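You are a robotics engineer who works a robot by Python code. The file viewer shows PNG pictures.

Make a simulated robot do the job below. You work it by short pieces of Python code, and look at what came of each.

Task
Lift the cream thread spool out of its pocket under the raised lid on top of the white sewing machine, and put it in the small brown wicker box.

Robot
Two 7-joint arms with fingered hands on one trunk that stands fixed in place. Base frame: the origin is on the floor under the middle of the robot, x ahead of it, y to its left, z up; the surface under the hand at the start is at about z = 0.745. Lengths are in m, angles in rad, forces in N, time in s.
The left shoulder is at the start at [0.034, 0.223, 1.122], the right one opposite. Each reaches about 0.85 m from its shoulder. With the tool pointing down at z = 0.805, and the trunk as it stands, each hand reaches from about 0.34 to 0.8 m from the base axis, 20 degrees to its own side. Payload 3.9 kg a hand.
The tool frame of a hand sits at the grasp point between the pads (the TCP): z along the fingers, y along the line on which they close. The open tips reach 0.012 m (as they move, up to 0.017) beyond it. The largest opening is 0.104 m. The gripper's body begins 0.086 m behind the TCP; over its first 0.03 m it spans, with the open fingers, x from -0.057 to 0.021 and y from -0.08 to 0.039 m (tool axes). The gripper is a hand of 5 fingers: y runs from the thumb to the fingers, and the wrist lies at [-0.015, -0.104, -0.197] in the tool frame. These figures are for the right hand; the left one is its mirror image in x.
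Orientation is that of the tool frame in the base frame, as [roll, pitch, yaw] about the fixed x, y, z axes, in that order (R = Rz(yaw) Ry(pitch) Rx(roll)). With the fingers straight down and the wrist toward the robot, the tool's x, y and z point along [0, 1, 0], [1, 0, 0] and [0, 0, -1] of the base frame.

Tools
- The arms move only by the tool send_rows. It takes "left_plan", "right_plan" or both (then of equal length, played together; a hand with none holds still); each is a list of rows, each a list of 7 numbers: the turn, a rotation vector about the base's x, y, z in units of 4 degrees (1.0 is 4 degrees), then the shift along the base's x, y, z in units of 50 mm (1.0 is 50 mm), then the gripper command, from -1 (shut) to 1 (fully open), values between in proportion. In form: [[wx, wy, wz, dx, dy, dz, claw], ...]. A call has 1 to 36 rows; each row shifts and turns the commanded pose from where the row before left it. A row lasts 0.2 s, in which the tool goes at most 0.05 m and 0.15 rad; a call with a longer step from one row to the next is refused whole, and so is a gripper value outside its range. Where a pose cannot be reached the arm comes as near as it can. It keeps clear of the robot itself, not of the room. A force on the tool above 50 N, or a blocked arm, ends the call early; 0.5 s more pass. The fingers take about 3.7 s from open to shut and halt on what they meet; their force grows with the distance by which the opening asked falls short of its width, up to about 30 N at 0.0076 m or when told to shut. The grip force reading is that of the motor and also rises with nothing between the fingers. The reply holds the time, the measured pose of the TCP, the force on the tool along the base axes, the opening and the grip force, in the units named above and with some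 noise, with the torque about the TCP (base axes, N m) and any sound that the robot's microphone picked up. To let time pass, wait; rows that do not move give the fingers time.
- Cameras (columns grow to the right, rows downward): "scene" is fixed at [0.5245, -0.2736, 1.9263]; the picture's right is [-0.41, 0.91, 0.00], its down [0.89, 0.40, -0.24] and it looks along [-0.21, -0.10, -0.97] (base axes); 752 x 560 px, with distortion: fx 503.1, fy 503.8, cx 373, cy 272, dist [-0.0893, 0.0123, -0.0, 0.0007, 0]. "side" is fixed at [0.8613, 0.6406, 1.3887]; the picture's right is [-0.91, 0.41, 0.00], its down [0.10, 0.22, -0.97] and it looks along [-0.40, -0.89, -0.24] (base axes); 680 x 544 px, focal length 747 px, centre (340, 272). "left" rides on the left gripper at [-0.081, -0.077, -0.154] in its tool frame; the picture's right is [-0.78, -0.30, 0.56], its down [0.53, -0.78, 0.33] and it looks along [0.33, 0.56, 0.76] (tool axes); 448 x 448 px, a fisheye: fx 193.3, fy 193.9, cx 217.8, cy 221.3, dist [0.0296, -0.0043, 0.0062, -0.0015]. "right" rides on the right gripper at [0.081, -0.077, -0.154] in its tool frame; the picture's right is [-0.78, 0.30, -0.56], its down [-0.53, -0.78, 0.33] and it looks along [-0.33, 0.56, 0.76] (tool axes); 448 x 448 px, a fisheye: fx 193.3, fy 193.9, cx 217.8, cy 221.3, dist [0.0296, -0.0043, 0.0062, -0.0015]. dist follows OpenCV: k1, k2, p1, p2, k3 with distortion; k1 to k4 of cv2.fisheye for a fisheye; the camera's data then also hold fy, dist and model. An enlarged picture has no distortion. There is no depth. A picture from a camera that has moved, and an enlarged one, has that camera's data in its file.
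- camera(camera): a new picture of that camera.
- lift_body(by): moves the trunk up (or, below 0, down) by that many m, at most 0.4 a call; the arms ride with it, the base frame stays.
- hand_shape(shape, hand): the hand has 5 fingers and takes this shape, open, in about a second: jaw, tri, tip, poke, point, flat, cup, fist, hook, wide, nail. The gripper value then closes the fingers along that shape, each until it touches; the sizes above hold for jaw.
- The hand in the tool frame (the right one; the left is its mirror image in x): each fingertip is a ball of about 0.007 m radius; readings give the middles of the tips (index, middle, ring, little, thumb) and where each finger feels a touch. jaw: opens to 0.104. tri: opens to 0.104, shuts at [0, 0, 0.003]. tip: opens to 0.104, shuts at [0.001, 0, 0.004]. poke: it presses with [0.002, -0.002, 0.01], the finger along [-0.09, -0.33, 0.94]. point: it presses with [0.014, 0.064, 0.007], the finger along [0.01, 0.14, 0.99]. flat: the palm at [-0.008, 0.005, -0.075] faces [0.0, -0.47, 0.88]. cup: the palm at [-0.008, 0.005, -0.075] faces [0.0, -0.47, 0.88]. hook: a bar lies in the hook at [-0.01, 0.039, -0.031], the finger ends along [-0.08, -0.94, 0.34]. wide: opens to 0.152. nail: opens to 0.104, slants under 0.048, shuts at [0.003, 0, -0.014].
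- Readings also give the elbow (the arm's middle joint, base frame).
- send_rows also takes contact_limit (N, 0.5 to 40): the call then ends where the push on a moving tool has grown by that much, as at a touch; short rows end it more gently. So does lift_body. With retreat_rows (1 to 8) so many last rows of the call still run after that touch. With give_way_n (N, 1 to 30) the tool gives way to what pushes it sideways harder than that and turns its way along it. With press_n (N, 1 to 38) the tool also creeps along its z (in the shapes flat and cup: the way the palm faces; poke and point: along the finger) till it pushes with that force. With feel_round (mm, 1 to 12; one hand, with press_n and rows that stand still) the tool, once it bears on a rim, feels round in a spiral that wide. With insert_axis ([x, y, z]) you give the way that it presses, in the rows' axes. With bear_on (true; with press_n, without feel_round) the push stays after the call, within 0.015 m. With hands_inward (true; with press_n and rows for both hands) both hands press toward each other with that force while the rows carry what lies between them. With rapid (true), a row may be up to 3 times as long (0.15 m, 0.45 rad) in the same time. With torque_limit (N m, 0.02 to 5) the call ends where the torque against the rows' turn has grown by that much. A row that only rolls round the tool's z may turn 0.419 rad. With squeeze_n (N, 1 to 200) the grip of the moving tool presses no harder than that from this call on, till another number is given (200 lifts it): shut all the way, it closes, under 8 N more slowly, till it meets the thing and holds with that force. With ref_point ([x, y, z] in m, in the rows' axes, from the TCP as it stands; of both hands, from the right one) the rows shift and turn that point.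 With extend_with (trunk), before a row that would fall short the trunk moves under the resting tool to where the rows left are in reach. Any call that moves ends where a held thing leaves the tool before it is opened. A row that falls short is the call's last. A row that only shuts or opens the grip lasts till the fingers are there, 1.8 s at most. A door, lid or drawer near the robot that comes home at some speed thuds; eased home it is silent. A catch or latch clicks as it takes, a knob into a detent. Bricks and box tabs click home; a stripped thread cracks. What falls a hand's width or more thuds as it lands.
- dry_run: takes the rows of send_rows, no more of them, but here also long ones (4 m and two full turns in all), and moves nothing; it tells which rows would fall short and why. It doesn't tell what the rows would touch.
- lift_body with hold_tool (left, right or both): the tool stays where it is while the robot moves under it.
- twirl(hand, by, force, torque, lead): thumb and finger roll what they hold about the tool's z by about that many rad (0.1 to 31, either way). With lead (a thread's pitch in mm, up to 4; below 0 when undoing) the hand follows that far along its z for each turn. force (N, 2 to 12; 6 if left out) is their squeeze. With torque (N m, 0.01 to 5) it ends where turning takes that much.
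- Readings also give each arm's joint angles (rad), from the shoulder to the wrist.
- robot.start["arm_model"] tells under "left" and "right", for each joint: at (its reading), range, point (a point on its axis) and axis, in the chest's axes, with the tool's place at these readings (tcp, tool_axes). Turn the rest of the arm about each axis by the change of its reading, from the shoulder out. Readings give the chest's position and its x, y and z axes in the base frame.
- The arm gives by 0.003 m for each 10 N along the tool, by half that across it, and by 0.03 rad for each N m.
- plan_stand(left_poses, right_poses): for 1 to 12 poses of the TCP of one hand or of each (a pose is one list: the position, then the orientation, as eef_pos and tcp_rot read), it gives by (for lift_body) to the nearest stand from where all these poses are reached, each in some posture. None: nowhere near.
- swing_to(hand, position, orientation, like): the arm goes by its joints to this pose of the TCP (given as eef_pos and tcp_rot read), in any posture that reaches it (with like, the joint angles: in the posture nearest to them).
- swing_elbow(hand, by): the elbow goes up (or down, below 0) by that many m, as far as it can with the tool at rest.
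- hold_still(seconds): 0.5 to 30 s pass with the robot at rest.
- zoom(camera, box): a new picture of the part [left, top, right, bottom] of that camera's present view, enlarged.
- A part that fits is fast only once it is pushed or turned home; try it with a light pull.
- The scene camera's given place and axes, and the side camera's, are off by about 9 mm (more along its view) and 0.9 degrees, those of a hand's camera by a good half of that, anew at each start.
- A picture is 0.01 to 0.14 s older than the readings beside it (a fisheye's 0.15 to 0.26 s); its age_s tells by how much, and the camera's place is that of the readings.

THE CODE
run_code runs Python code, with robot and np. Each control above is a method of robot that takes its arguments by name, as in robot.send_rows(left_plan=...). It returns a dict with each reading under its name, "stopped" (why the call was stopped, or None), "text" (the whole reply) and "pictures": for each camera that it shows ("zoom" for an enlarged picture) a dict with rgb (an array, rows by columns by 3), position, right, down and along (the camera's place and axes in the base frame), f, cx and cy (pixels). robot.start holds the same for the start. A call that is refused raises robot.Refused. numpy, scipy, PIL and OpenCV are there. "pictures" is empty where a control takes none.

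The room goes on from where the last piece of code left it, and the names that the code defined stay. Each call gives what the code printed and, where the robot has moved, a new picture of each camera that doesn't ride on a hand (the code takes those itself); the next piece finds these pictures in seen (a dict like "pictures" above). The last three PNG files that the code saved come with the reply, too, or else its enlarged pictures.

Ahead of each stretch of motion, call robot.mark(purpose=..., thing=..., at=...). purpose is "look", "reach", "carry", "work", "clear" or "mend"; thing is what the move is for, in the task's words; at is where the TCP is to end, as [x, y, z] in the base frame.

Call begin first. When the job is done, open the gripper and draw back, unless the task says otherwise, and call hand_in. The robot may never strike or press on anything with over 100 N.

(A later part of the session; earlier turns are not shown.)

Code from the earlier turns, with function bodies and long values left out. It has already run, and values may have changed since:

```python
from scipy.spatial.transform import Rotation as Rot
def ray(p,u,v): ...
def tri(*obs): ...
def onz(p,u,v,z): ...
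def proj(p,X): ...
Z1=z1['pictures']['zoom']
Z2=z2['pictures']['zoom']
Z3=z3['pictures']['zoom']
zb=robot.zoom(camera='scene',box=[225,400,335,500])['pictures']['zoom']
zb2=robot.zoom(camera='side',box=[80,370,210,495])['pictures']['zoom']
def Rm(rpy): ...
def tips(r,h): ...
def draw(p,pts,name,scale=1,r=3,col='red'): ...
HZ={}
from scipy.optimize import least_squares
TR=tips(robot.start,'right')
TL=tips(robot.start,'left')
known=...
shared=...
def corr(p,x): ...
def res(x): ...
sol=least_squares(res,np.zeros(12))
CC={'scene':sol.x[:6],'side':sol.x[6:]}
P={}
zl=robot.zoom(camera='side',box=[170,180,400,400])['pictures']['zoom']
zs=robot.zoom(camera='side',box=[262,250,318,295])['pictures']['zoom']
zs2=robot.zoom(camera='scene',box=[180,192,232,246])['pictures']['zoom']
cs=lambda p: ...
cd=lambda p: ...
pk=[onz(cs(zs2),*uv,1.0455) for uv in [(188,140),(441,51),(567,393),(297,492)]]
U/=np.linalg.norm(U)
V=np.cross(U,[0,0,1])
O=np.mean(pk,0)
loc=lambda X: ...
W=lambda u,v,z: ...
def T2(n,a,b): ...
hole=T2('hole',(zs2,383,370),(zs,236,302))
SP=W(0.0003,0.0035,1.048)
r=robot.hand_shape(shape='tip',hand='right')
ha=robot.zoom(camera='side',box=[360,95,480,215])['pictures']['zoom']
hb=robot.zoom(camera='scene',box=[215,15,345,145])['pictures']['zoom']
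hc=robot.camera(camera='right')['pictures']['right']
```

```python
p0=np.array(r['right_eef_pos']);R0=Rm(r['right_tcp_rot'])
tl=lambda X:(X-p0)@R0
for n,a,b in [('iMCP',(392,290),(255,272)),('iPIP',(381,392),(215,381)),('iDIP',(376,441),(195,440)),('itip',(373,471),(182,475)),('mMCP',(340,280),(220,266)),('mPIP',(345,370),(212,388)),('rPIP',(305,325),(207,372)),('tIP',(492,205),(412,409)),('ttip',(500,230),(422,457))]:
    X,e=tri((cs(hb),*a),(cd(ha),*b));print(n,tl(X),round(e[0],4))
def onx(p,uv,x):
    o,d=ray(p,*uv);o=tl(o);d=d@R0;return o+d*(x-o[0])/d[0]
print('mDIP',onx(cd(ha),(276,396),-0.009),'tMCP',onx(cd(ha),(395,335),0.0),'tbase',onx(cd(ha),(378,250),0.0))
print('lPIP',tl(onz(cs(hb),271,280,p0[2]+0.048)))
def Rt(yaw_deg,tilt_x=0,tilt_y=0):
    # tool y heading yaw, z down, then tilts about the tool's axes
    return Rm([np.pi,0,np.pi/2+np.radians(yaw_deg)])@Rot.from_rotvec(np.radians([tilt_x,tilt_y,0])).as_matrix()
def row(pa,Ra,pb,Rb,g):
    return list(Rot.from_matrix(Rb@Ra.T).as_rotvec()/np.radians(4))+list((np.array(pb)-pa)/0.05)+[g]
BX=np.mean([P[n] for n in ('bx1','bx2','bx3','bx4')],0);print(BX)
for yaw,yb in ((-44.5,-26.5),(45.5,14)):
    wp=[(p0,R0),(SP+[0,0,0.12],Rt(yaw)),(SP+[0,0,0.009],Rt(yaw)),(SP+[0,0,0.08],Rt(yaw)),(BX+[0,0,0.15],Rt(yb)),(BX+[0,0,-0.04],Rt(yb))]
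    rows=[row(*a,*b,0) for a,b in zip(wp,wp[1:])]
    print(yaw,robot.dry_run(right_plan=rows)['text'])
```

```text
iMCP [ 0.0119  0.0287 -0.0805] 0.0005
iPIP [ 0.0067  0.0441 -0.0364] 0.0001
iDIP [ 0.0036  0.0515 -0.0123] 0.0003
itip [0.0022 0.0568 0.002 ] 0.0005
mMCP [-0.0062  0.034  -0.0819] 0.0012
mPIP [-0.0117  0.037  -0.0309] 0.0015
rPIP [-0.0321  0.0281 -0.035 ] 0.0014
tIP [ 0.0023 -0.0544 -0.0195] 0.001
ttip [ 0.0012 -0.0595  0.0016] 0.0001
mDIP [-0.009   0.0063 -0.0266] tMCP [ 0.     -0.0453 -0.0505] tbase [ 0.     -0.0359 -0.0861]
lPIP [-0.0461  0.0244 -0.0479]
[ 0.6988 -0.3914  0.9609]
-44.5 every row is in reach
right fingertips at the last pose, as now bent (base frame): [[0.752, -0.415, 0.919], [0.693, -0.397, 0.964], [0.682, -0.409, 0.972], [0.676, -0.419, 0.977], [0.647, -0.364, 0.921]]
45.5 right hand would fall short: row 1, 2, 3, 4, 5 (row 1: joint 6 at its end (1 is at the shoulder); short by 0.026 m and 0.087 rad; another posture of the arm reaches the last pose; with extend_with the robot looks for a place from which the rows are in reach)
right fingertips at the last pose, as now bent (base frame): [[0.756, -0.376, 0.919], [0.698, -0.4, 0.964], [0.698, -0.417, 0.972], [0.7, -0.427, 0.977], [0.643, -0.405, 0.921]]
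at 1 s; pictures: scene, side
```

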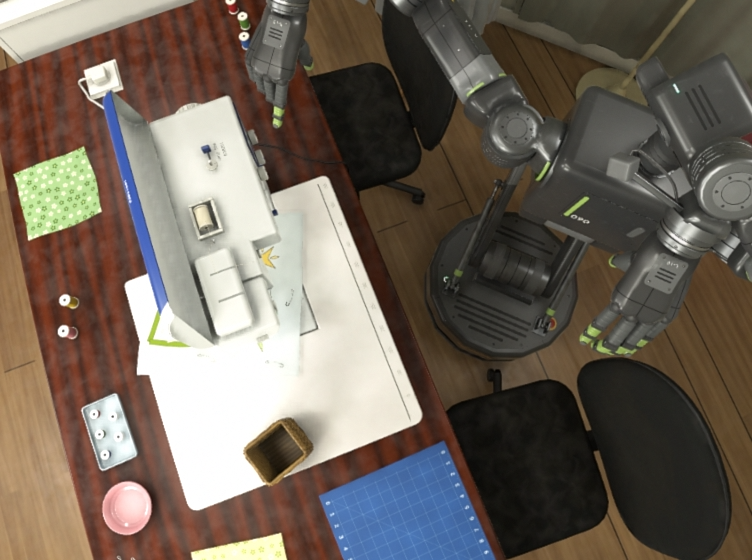

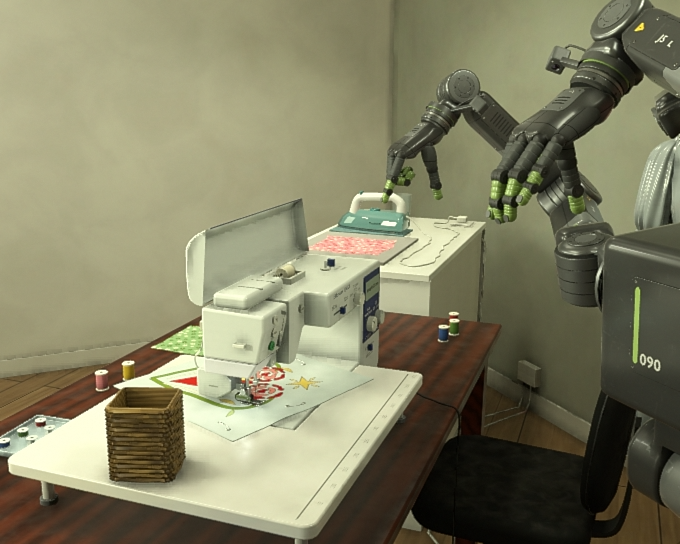

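```python
from scipy.spatial.transform import Slerp
from math import comb
def bez(ps,s):
    n=len(ps)-1;return sum(comb(n,i)*s**i*(1-s)**(n-i)*np.array(p) for i,p in enumerate(ps))
def ease(t): return t*t*(3-2*t)
def path(ps,Ra,Rb,n,g,rot=(0,1)):
    sl=Slerp([0,1],Rot.from_matrix([Ra,Rb]));rows=[];pp,Rp=np.array(ps[0]),Ra;poses=[]
    for i in range(1,n+1):
        t=i/n;p=bez(ps,ease(t));R=sl(ease(np.clip((t-rot[0])/(rot[1]-rot[0]),0,1))).as_matrix()
        rows.append([float(x) for x in row(pp,Rp,p,R,g(t) if callable(g) else g)]);pp,Rp=p,R;poses.append((p,R))
    return rows,poses
G=lambda w:2*w/0.104-1
def show(r):
    print('stopped',r['stopped']);print('\n'.join(l for l in r['text'].split('\n') if not l.startswith('left') and not l.startswith('chest')))
Rg=Rt(-44.5);pre=W(-0.0005,0.0035,1.088)
rows,poses=path([p0,W(-0.01,-0.03,1.16),W(0,0.0,1.12),pre],R0,Rg,18,lambda t:G(0.104-0.064*min(1,t/0.62)),rot=(0,0.8))
print(np.abs(np.array(rows)).max(0));print(robot.dry_run(right_plan=rows)['text'])
r=robot.send_rows(right_plan=rows);show(r);r_pre=r
ha=robot.zoom(camera='side',box=[240,185,350,295])['pictures']['zoom']
hb=robot.zoom(camera='scene',box=[160,160,260,260])['pictures']['zoom']
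hc=robot.camera(camera='right')['pictures']['right']
c=proj(hc,SP)[0]
hz=robot.zoom(camera='right',box=[int(c[0]-60),int(c[1]-50),int(c[0]+60),int(c[1]+70)])['pictures']['zoom']
draw(cd(ha),tips(r,'right'),'a.png');draw(cs(hb),tips(r,'right'),'b.png');draw(hz,list(tips(r,'right'))+[SP]+pk,'c.png',2)
```

```text
[0.0015 0.0037 1.1568 0.5269 0.2364 0.1833 0.8897]
every row is in reach
right fingertips at the last pose, as now bent (base frame): [[0.413, -0.721, 1.086], [0.362, -0.685, 1.131], [0.348, -0.694, 1.139], [0.339, -0.701, 1.144], [0.329, -0.64, 1.088]]
stopped None
time: 5.3
right_eef_pos: [0.3721, -0.6809, 1.0893]
right_tcp_rot: [-3.138, -0.002, 0.798]
right_contact_force: [0.6, -0.1, 0.4]
right_torque: [-0.01, 0.02, 0.01]
right_width: 0.0381
right_grasp_force: 0.0
right_shape: tip
right_fingertips: [[-0.0003, 0.0266, 0.0037], [-0.0092, -0.0045, -0.0479], [-0.0253, -0.0066, -0.055], [-0.0363, -0.0074, -0.0613], [0.0, -0.0279, 0.0026]]
right_joint angles: [0.616, 1.871, -0.321, 1.463, 1.464, -1.276, 0.576]
right_elbow: [0.004, -0.5349, 1.2109]
right joints allow a turn about the tool's z of: [2.094, -0.698]
trunk travel left (down, up): [-0.24, 0.152]
at 5 s; pictures: scene, side, a.png, b.png, c.png
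```

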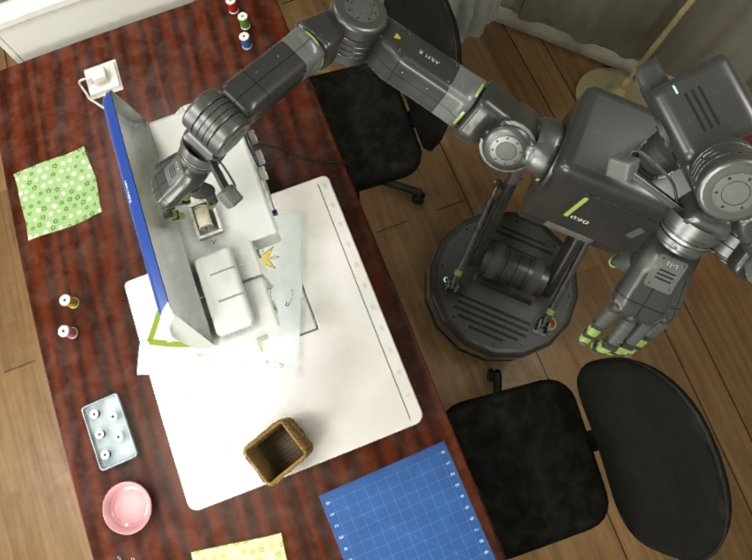

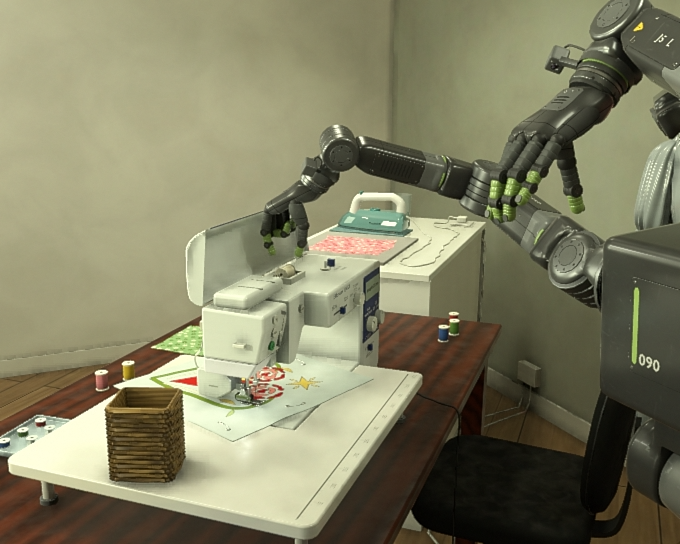

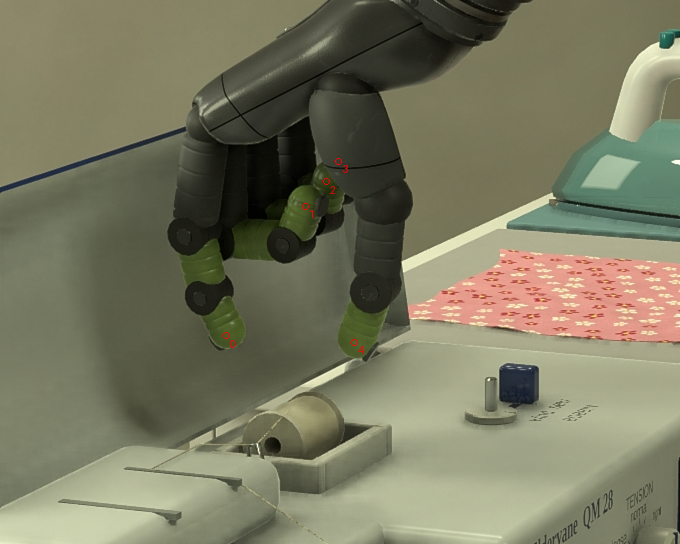

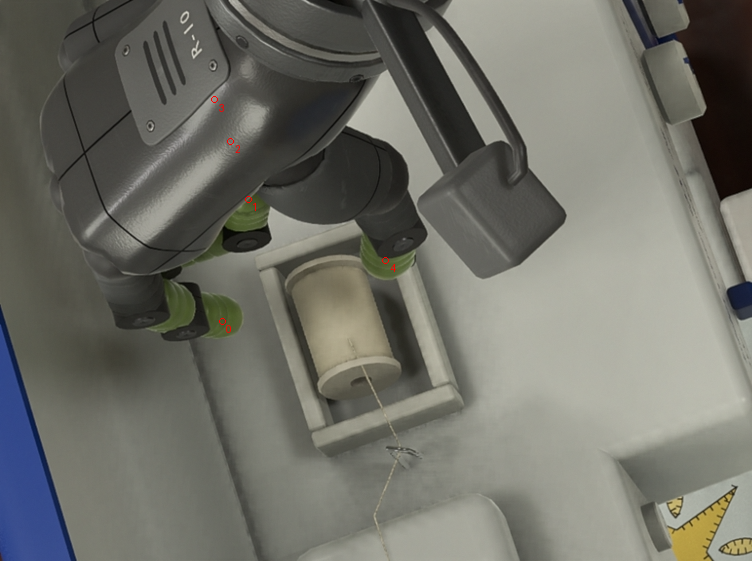

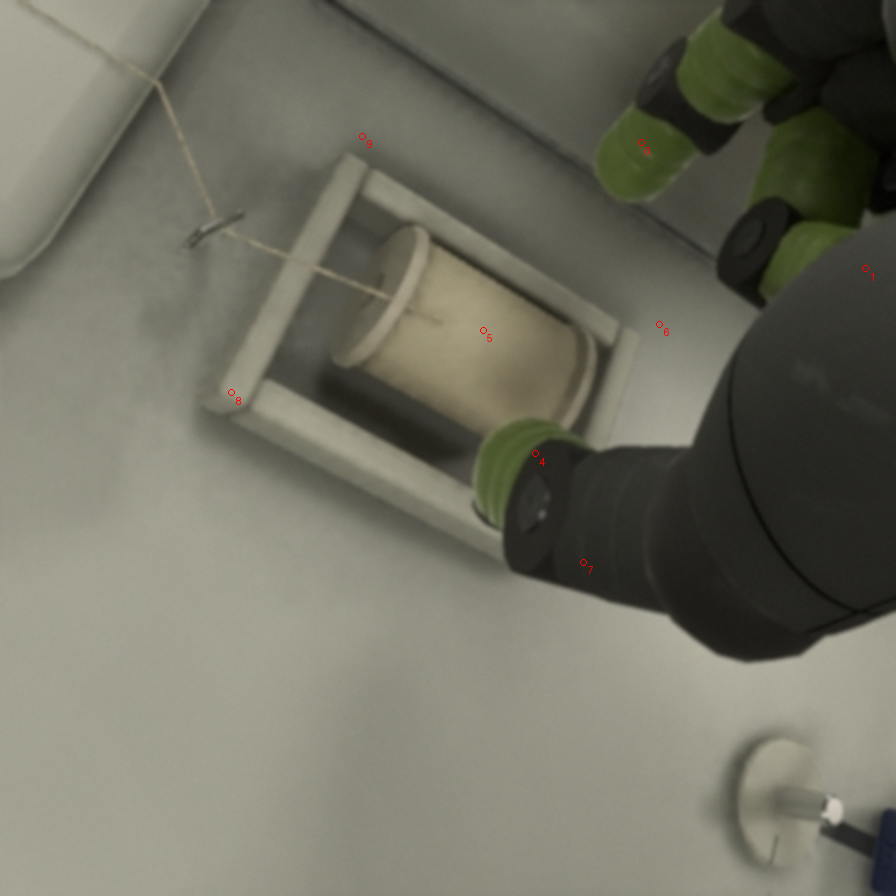

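```python
a=T2('itip',(hb,220,315),(ha,226,331));b=T2('ttip',(hb,388,255),(ha,356,341))
T=tips(r,'right');print(loc(T[0]),loc(T[4]))
off=(a+b)/2-(T[0]+T[4])/2;print('cam minus robot',off)
cur=lambda r:(np.array(r['right_eef_pos']),Rm(r['right_tcp_rot']))
p,R=cur(r)
tgt=SP-0.7*off;tgt[2]=1.057;print(tgt-p)
rows,_=path([p,np.r_[tgt[:2],1.075],tgt],R,R,7,G(0.036))
r=robot.send_rows(right_plan=rows,contact_limit=3);show(r)
def looks(r,bs=[258,235,322,290],bt=[170,180,240,250]):
    global ha,hb,hc,hz
    ha=robot.zoom(camera='side',box=bs)['pictures']['zoom']
    hb=robot.zoom(camera='scene',box=bt)['pictures']['zoom']
    hc=robot.camera(camera='right')['pictures']['right']
    c=proj(hc,np.array(r['right_eef_pos']))[0]
    hz=robot.zoom(camera='right',box=[int(c[0]-60),int(c[1]-60),int(c[0]+60),int(c[1]+60)])['pictures']['zoom']
    T=tips(r,'right')[[0,4]]
    draw(cd(ha),T,'a.png');draw(cs(hb),T,'b.png');draw(hz,T,'c.png',2)
looks(r)
```

```text
itip [ 0.39   -0.7006  1.0872] [0.0005 0.0308 1.0872] 0.0004
ttip [ 0.3508 -0.6616  1.0872] [ 0.0009 -0.0245  1.0872] 0.0004
[0.0018 0.0308 1.0855] [ 0.002  -0.0236  1.0868]
cam minus robot [-0.0011 -0.0005  0.0011]
[-0.001  -0.0003 -0.0323]
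stopped None
time: 7.2
right_eef_pos: [0.3699, -0.6819, 1.058]
right_tcp_rot: [-3.138, -0.002, 0.798]
right_contact_force: [0.0, -0.2, 0.4]
right_torque: [-0.01, 0.02, 0.0]
right_width: 0.035
right_grasp_force: 0.1
right_shape: tip
right_fingertips: [[0.0003, 0.0251, 0.004], [-0.0092, -0.0045, -0.0479], [-0.0253, -0.0066, -0.055], [-0.0363, -0.0074, -0.0613], [0.0006, -0.0266, 0.0034]]
right_joint angles: [0.693, 1.878, -0.485, 1.51, 1.457, -1.187, 0.614]
right_elbow: [-0.0017, -0.5374, 1.2047]
right joints allow a turn about the tool's z of: [2.094, -1.571]
trunk travel left (down, up): [-0.24, 0.152]
at 7 s; pictures: scene, side, a.png, b.png, c.png
```

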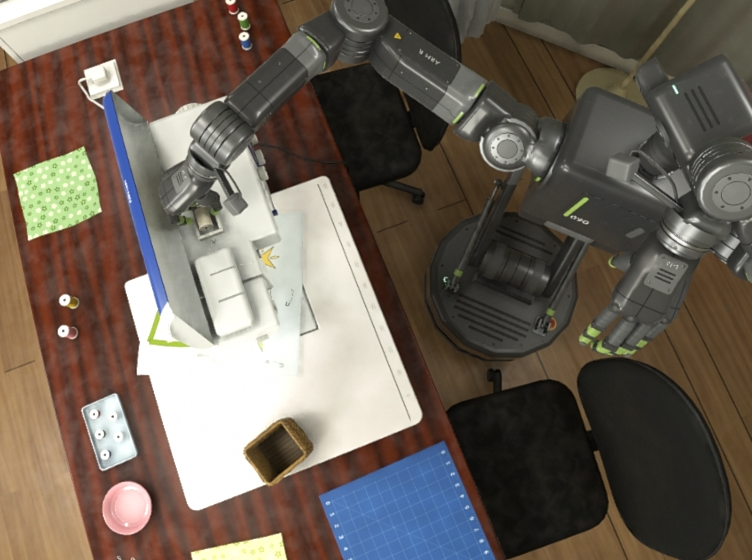

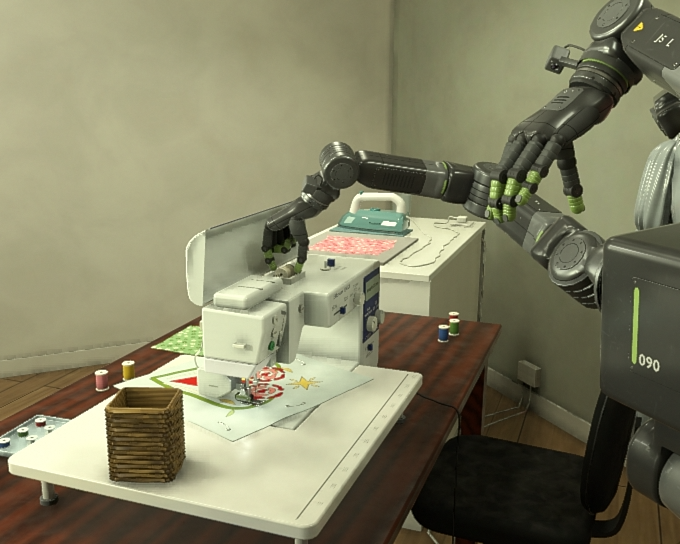

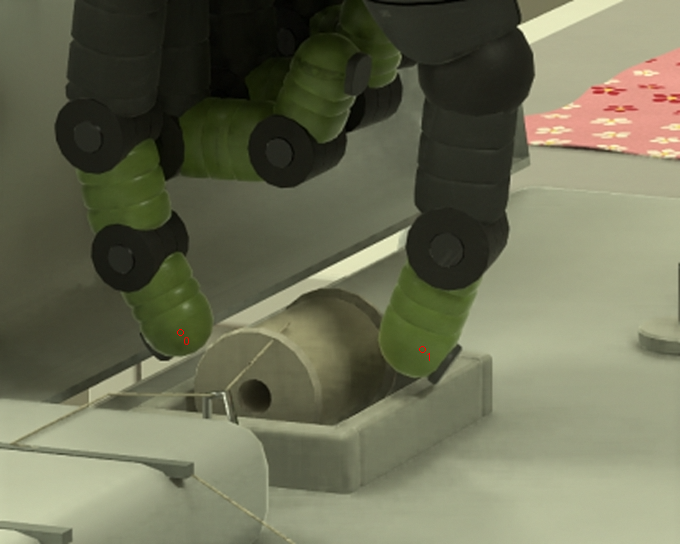

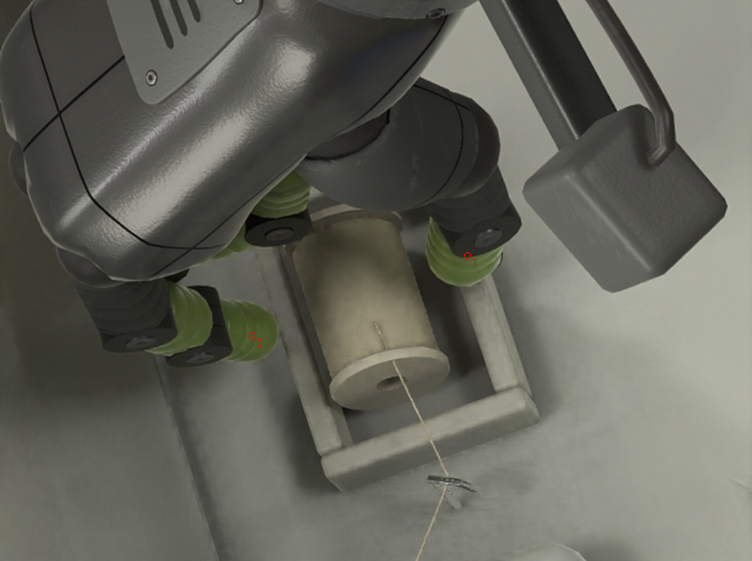

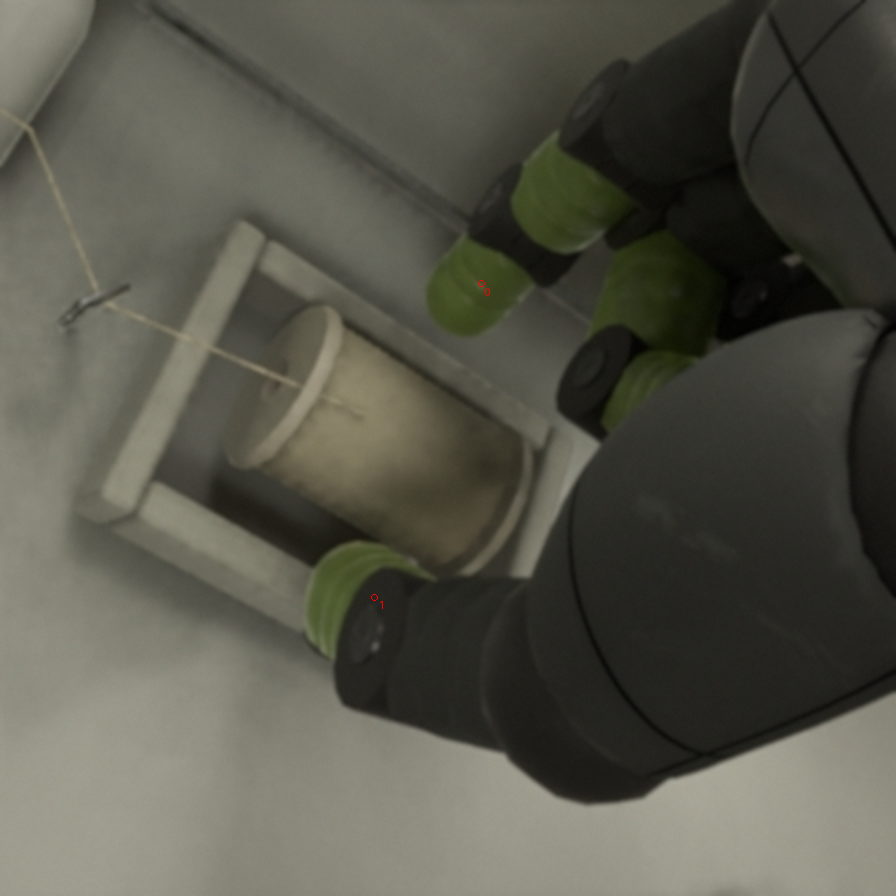

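```python
rows=[[0,0,0,0,0,-0.0012/0.05,G(0.036)]]+[[0,0,0,0,0,0,-1]]*2
r=robot.send_rows(right_plan=rows,squeeze_n=6);show(r);looks(r);r_grip=r
```

```text
stopped None
time: 9.1
right_eef_pos: [0.3703, -0.6815, 1.0576]
right_tcp_rot: [-3.138, -0.002, 0.798]
right_contact_force: [-0.1, -0.2, 1.6]
right_mean force: [0.6, -0.25, 1.77]
right_torque: [0.0, -0.03, 0.02]
right_width: 0.015
right_grasp_force: 4.4
right_shape: tip
right_fingertips: [[0.0004, 0.0134, 0.0049], [-0.0091, -0.003, -0.0538], [-0.0249, -0.0075, -0.0622], [-0.0364, -0.0065, -0.067], [-0.0004, -0.0193, 0.0027]]
right_touch: [[-0.0005, 0.0104, 0.0062], -, -, -, [-0.0001, -0.0141, 0.0064]]
right_joint angles: [0.691, 1.876, -0.485, 1.51, 1.456, -1.187, 0.614]
right_elbow: [-0.0017, -0.5374, 1.2047]
right joints allow a turn about the tool's z of: [2.094, -1.571]
trunk travel left (down, up): [-0.24, 0.152]
at 9 s; pictures: scene, side, a.png, b.png, c.png
```

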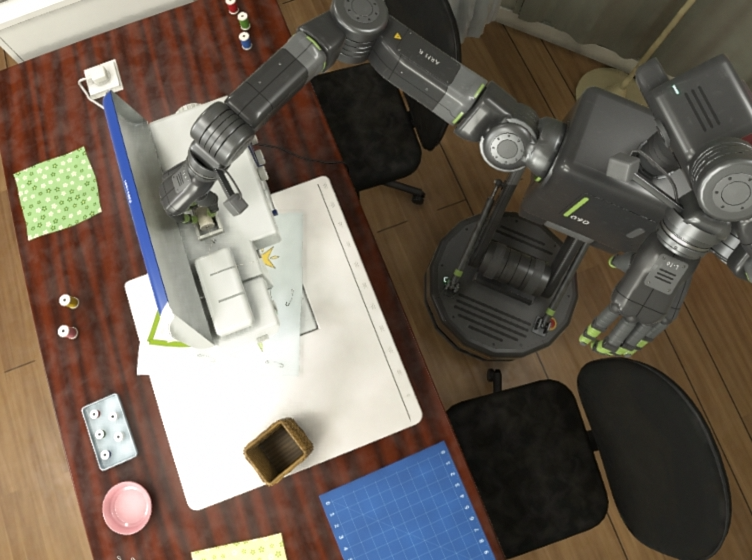

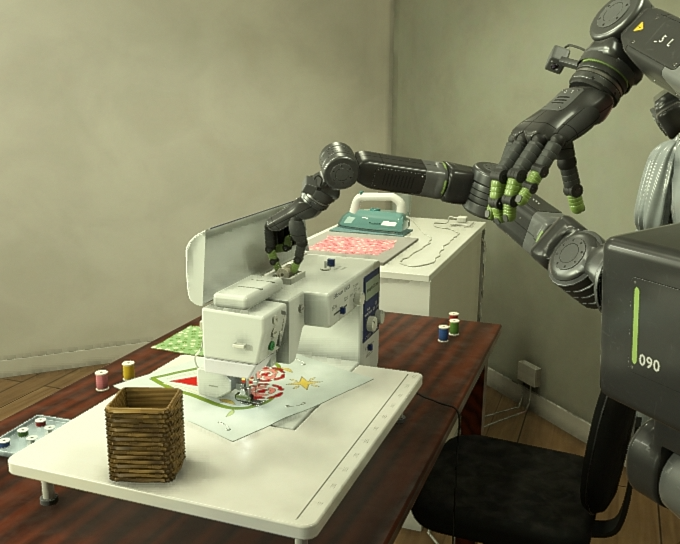

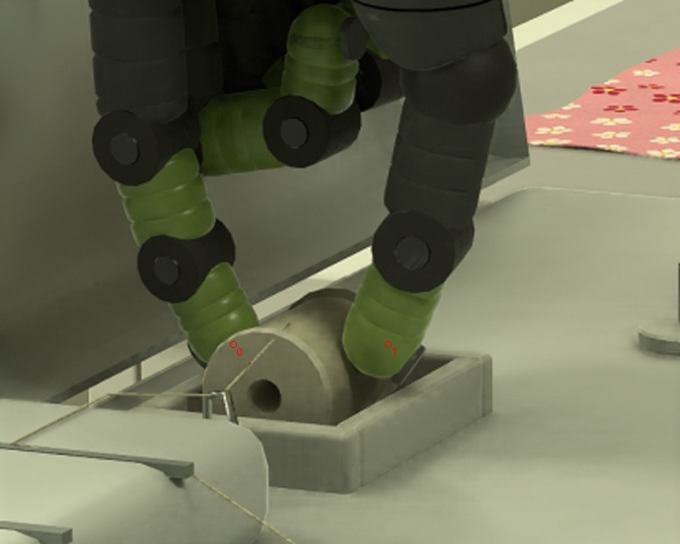

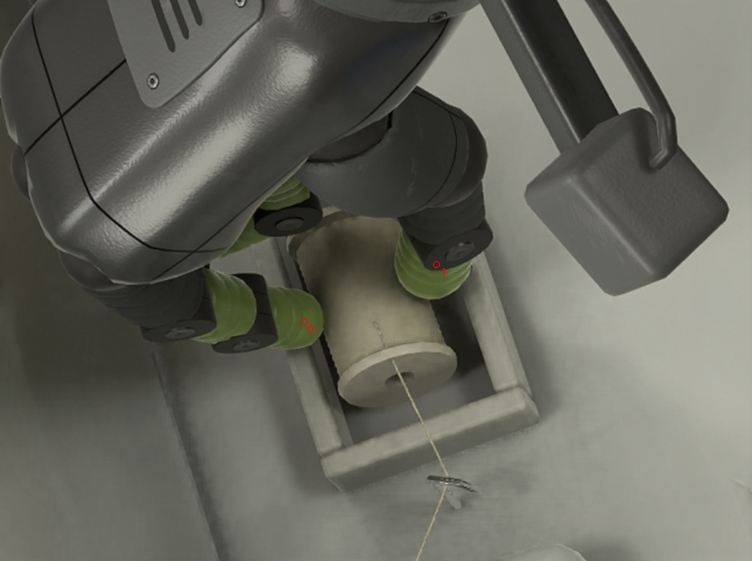

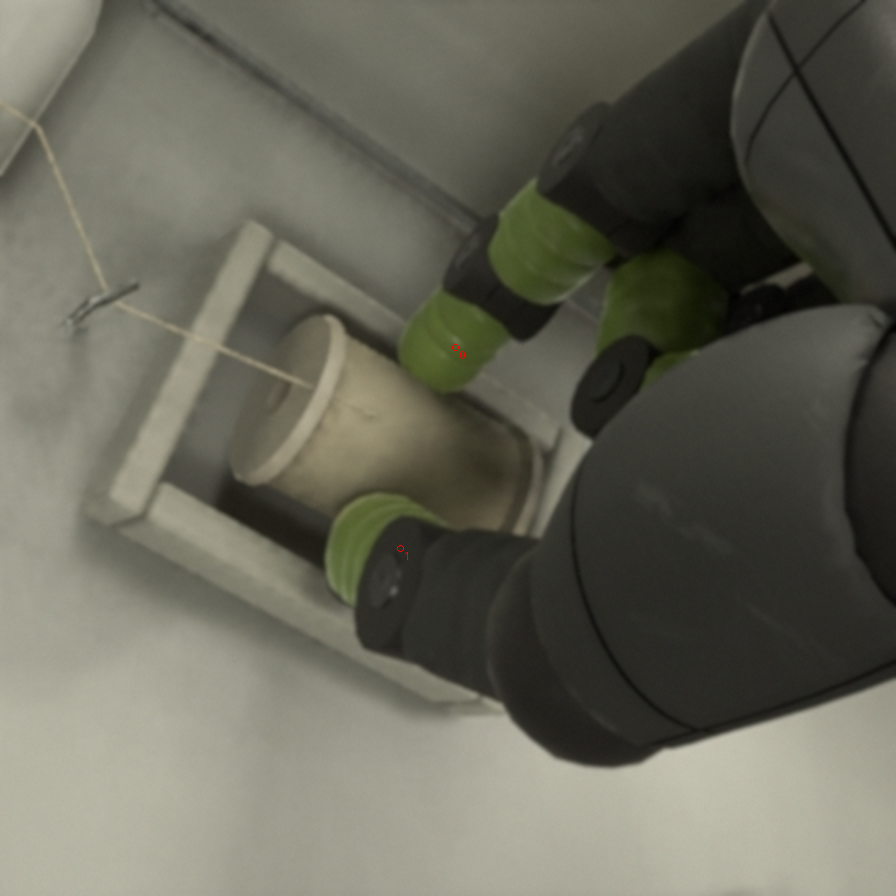

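```python
robot.mark(purpose='carry',thing='cream thread spool',at=[0.699,-0.391,0.925])
rows=[[0,0,0,0,0,d/0.05,-1] for d in (0.002,0.004,0.005,0.006,0.005,0.003)]
r=robot.send_rows(right_plan=rows);show(r);looks(r,bs=[255,225,325,288]);r_lift=r
```

```text
stopped stopped in row 6 (right hand): the held thing left the tool; the commanded pose is now the measured one
time: 10.5
right_eef_pos: [0.3702, -0.6813, 1.0783]
right_tcp_rot: [-3.138, -0.002, 0.798]
right_contact_force: [-0.2, -0.2, 0.2]
right_torque: [0.0, -0.03, 0.0]
right_width: 0.0016
right_grasp_force: 0.1
right_shape: tip
right_fingertips: [[0.0018, 0.006, 0.004], [-0.0099, -0.0036, -0.0475], [-0.0248, -0.0075, -0.0566], [-0.0362, -0.0073, -0.062], [-0.0006, -0.0108, 0.0034]]
right_joint angles: [0.656, 1.869, -0.382, 1.48, 1.457, -1.253, 0.588]
right_elbow: [0.0022, -0.5395, 1.2069]
right joints allow a turn about the tool's z of: [2.094, -1.396]
trunk travel left (down, up): [-0.24, 0.152]
stopped in row 6 (right hand): the held thing left the tool; the commanded pose is now the measured one
at 10 s; pictures: scene, side, a.png, b.png, c.png
```

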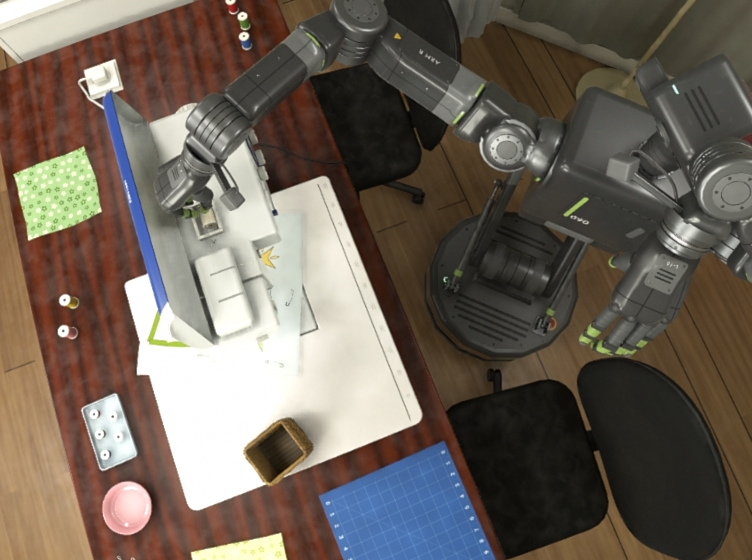

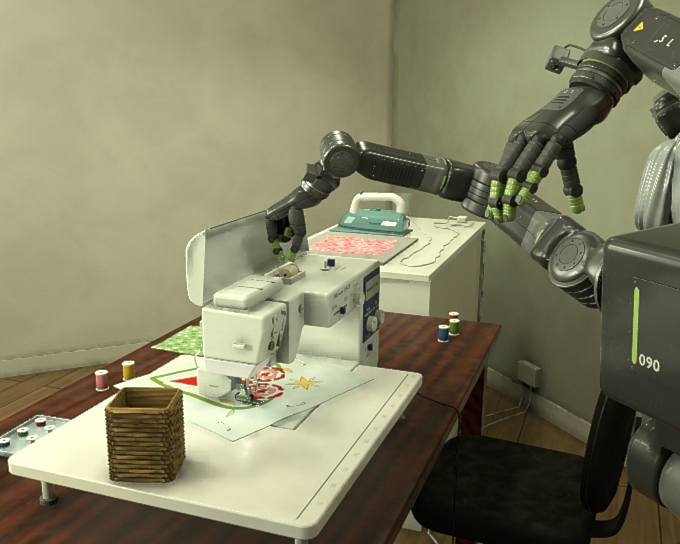

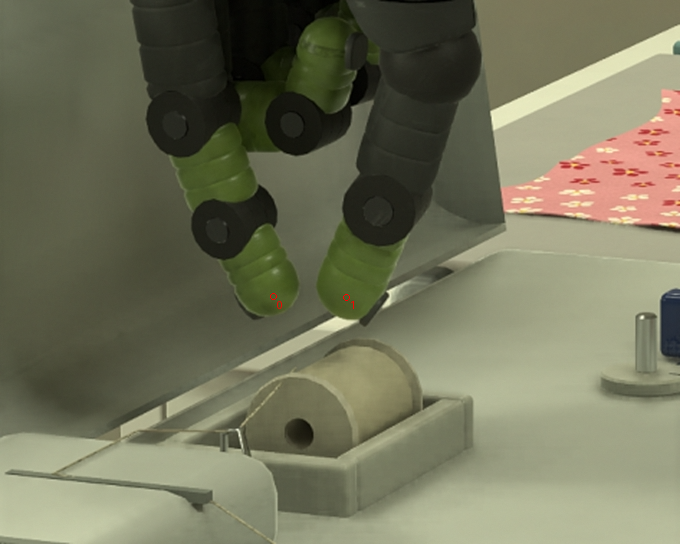

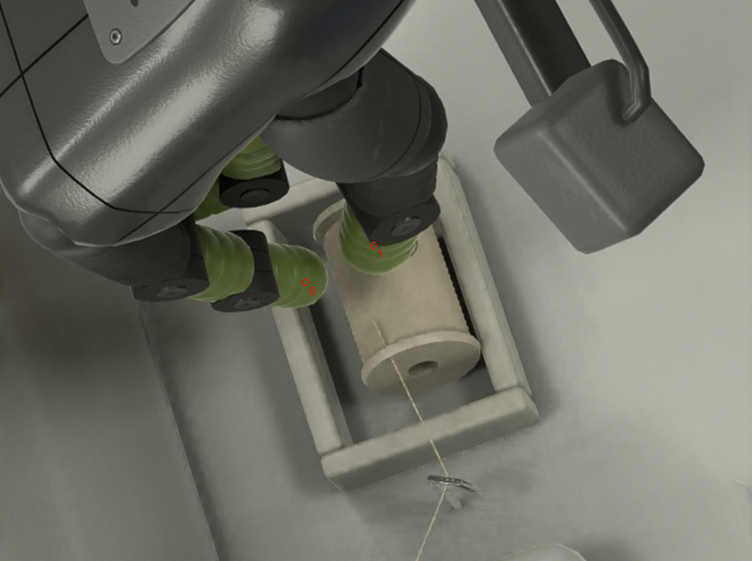

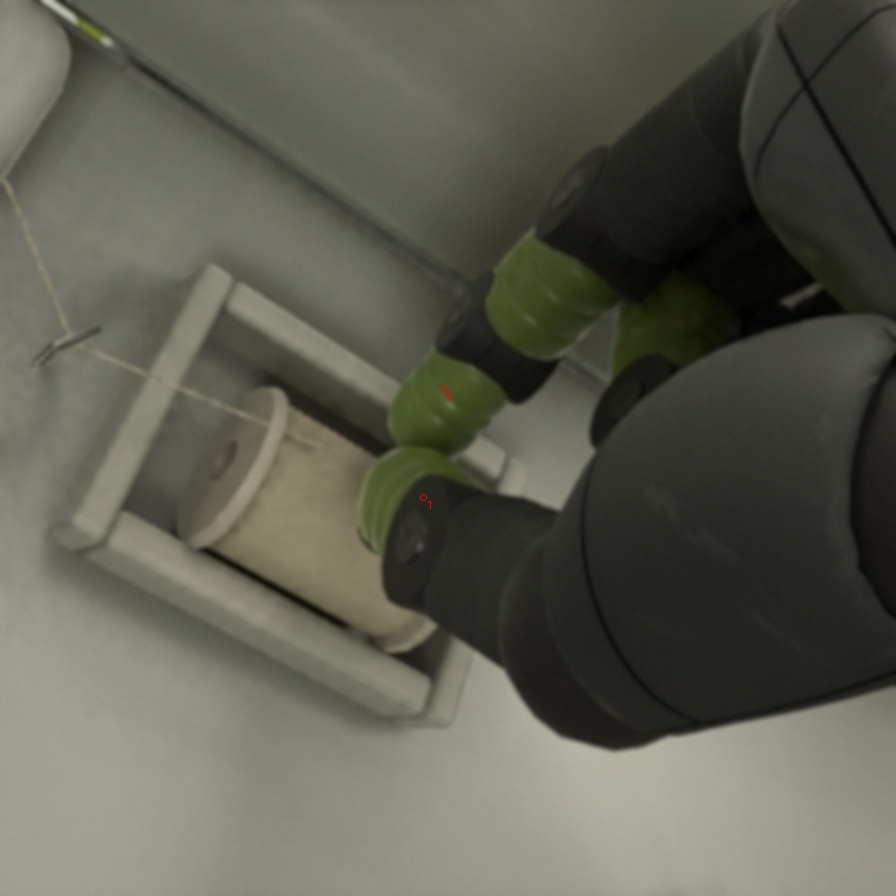

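```python
hole=T2('hole',(hb,423,368),(ha,299,432))
for uv in [(361,378),(481,345),(313,238)]: print('flange',loc(onz(cs(hb),*uv,hole[2])))
qa=robot.zoom(camera='side',box=[258,235,322,290])['pictures']['zoom'];qb=hb
p0=np.array([0.3699,-0.6819,1.058])+off;R0=Rm([-3.138,-0.002,0.798])
for n,a,b in [('iPIP',(125,312),(108,133)),('iDIP',(190,326),(140,250)),('itip',(248,330),(180,325)),('tIP',(478,215),(457,243)),('mDIP',(272,205),(297,145))]:
    X,e=tri((cs(qb),*a),(cd(qa),*b));print(n,tl(X),round(e[0],4))
print('tMCP',onx(cd(qa),(475,70),0.0))
# box inner edges and floor
E=[[(400,142),(500,280)],[(495,312),(345,442)],[(300,442),(203,312)],[(212,275),(365,140)]]
L=[[onz(cs(zb),*uv,0.961)[:2] for uv in e] for e in E]
def inter(a,b):
    t=np.linalg.solve(np.c_[a[1]-a[0],b[0]-b[1]],b[0]-a[0]);return a[0]+t[0]*(a[1]-a[0])
IC=np.array([inter(L[i-1],L[i]) for i in range(4)]);print(IC,IC.mean(0),[np.linalg.norm(IC[i]-IC[i-1]) for i in range(4)])
for z in (0.85,0.86,0.87): print(z,onz(cs(zb),268,252,z),onz(cs(zb),372,408,z))
SP2=W(0.0,loc(hole)[1],1.048)
p,R=cur(r)
for yaw,ty,yb in ((45.5,0,14),(45.5,-10,14),(45.5,-20,14),(-134.5,0,-67),(-134.5,0,14)):
    Rg=Rt(yaw,0,ty);print(yaw,ty,'tool z . V',Rg[:,2]@V)
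    wp=[(p,R),(SP2+[0,0,0.04],Rg),(SP2+[0,0,0.009],Rg),(SP2+[0,0,0.06],Rg),(BX+[0,0,0.13],Rt(yb)),(BX+[0,0,-0.03],Rt(yb))]
    rows=[row(*a,*b,0) for a,b in zip(wp,wp[1:])]
    print(robot.dry_run(right_plan=rows)['text'].split('\n')[0])
```

```text
hole [ 0.3784 -0.6622  1.0484] [ 0.0197 -0.0043  1.0484] 0.0
flange [0.0168 0.0096 1.0484]
flange [ 0.0194 -0.0184  1.0484]
flange [-0.02    0.0098  1.0484]
iPIP [ 0.0044  0.0396 -0.0349] 0.001
iDIP [ 0.0017  0.0339 -0.0112] 0.0003
itip [0.0006 0.0258 0.0037] 0.0
tIP [ 0.0041 -0.035  -0.0179] 0.0
mDIP [-0.0083  0.0039 -0.0322] 0.0001
tMCP [ 0.     -0.0377 -0.0514]
[[ 0.6454 -0.4055]
 [ 0.6788 -0.3417]
 [ 0.7522 -0.3778]
 [ 0.7215 -0.4409]] [ 0.6995 -0.3915] [np.float64(0.08395855471710399), np.float64(0.07199594313342539), np.float64(0.08177012294751501), np.float64(0.07017008934185097)]
0.85 [ 0.7186 -0.4406  0.85  ] [ 0.7521 -0.3806  0.85  ]
0.86 [ 0.7168 -0.439   0.86  ] [ 0.75   -0.3795  0.86  ]
0.87 [ 0.7151 -0.4375  0.87  ] [ 0.748  -0.3785  0.87  ]
45.5 0 tool z . V 5.116721399292179e-20
every row is in reach
45.5 -10 tool z . V 0.1736481625103198
every row is in reach
45.5 -20 tool z . V 0.34202011347297356
every row is in reach
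-134.5 0 tool z . V -5.116721399288851e-20
right hand would fall short: row 4 (row 4: joint 4 at its end (1 is at the shoulder); short by 0.014 m and 0.035 rad; another posture of the arm reaches the last pose; with extend_with the robot looks for a place from which the rows are in reach)
-134.5 0 tool z . V -5.116721399288851e-20
every row is in reach
at 10 s; pictures: scene, side, 047_zoom.png
```

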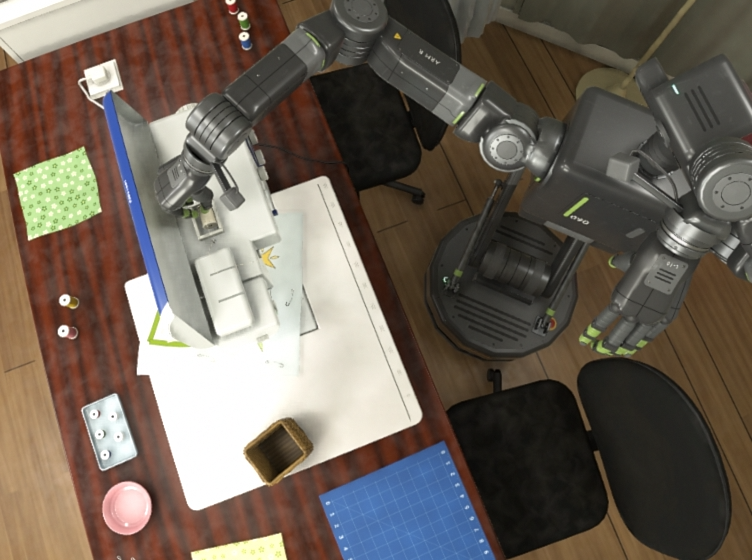

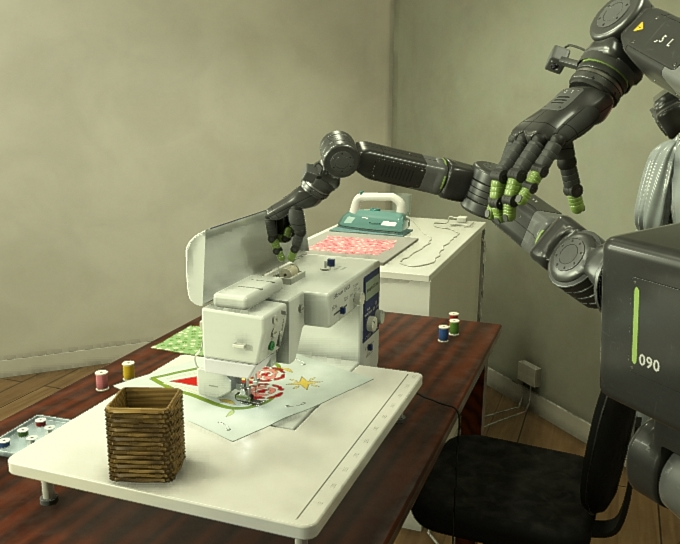

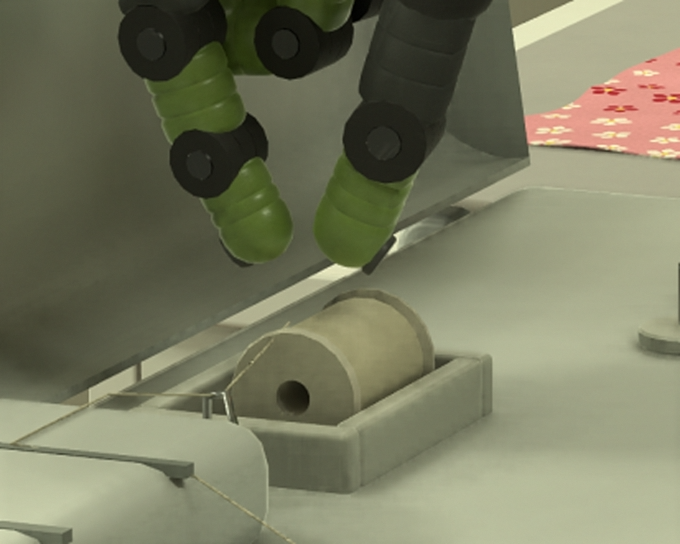

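```python
Rg=Rt(45.5,0,-12)
SP2=W(-0.0002,-0.0043,1.048)-0.7*off*[1,1,0]
tipc=np.r_[SP2[:2],1.0535]
tg=tipc-Rg@np.array([0.0003,-0.0008,0.0033]);print(tg,loc(tg))
robot.mark(purpose='mend',thing='cream thread spool',at=[float(x) for x in tg])
p,R=cur(r)
rows,poses=path([p,p-0.012*V+[0,0,0.004],tg-0.008*V+[0,0,0.028],tg+[0,0,0.017]],R,Rg,17,lambda t:G(0.004+0.05*min(1,t/0.65)))
# clearance of the hand's corners to the lid's rim plane
pts=np.array([[-0.058,0.035,-0.08],[-0.058,0.035,-0.04],[-0.02,0.048,-0.08],[0.02,0.055,-0.04],[-0.058,-0.04,-0.129]])
print([round(min(0.054+(X[2]-1.038)*0.15-loc(X)[1] for X in pp+pts@RR.T),3) for pp,RR in poses])
d=robot.dry_run(right_plan=rows)['text'];print(d)
if d.startswith('every'):
    r=robot.send_rows(right_plan=rows);show(r)
    p,R=cur(r);err=Rot.from_matrix(R@Rg.T).magnitude();print(p-tg,err)
    if r['stopped'] is None and np.linalg.norm((p-tg)[:2])<0.003 and err<0.03:
        rows,_=path([p,tg],R,R,5,G(0.054))
        r=robot.send_rows(right_plan=rows,contact_limit=2.5);show(r)
    looks(r)
```

```text
[ 0.3655 -0.6753  1.0568] [ 0.0014 -0.0044  1.0568]
[np.float64(0.009), np.float64(0.011), np.float64(0.014), np.float64(0.019), np.float64(0.02), np.float64(0.018), np.float64(0.016), np.float64(0.015), np.float64(0.014), np.float64(0.015), np.float64(0.016), np.float64(0.017), np.float64(0.019), np.float64(0.02), np.float64(0.022), np.float64(0.023), np.float64(0.023)]
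every row is in reach
right fingertips at the last pose, as now bent (base frame): [[0.369, -0.67, 1.069], [0.362, -0.677, 1.122], [0.37, -0.689, 1.134], [0.376, -0.696, 1.142], [0.358, -0.683, 1.071]]
stopped None
time: 14.4
right_eef_pos: [0.3661, -0.6761, 1.0738]
right_tcp_rot: [3.139, 0.213, 2.364]
right_contact_force: [-1.3, 0.2, -1.3]
right_torque: [-0.03, 0.0, 0.0]
right_width: 0.0516
right_grasp_force: 0.1
right_shape: tip
right_fingertips: [[-0.0002, 0.0322, 0.004], [-0.0099, -0.0036, -0.0475], [-0.0245, -0.0065, -0.0549], [-0.0357, -0.0075, -0.0616], [0.0, -0.0353, 0.0026]]
right_joint angles: [1.18, 1.44, -0.304, 0.955, 1.639, -1.822, -1.297]
right_elbow: [0.0846, -0.547, 1.1177]
right joints allow a turn about the tool's z of: [4.363, -0.175]
trunk travel left (down, up): [-0.24, 0.152]
[ 0.0006 -0.0008  0.017 ] 0.004387031266284727
stopped None
time: 15.8
right_eef_pos: [0.3639, -0.6745, 1.0571]
right_tcp_rot: [3.141, 0.212, 2.365]
right_contact_force: [0.4, 0.8, 0.5]
right_torque: [-0.03, -0.02, 0.0]
right_width: 0.0516
right_grasp_force: 0.1
right_shape: tip
right_fingertips: [[-0.0002, 0.0322, 0.004], [-0.0099, -0.0036, -0.0475], [-0.0245, -0.0065, -0.0549], [-0.0357, -0.0075, -0.0616], [0.0, -0.0353, 0.0026]]
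right_joint angles: [1.011, 1.51, -0.305, 0.991, 1.782, -1.716, -1.309]
right_elbow: [0.0655, -0.5514, 1.1203]
right joints allow a turn about the tool's z of: [1.571, -0.175]
trunk travel left (down, up): [-0.24, 0.152]
at 16 s; pictures: scene, side, a.png, b.png, c.png
```

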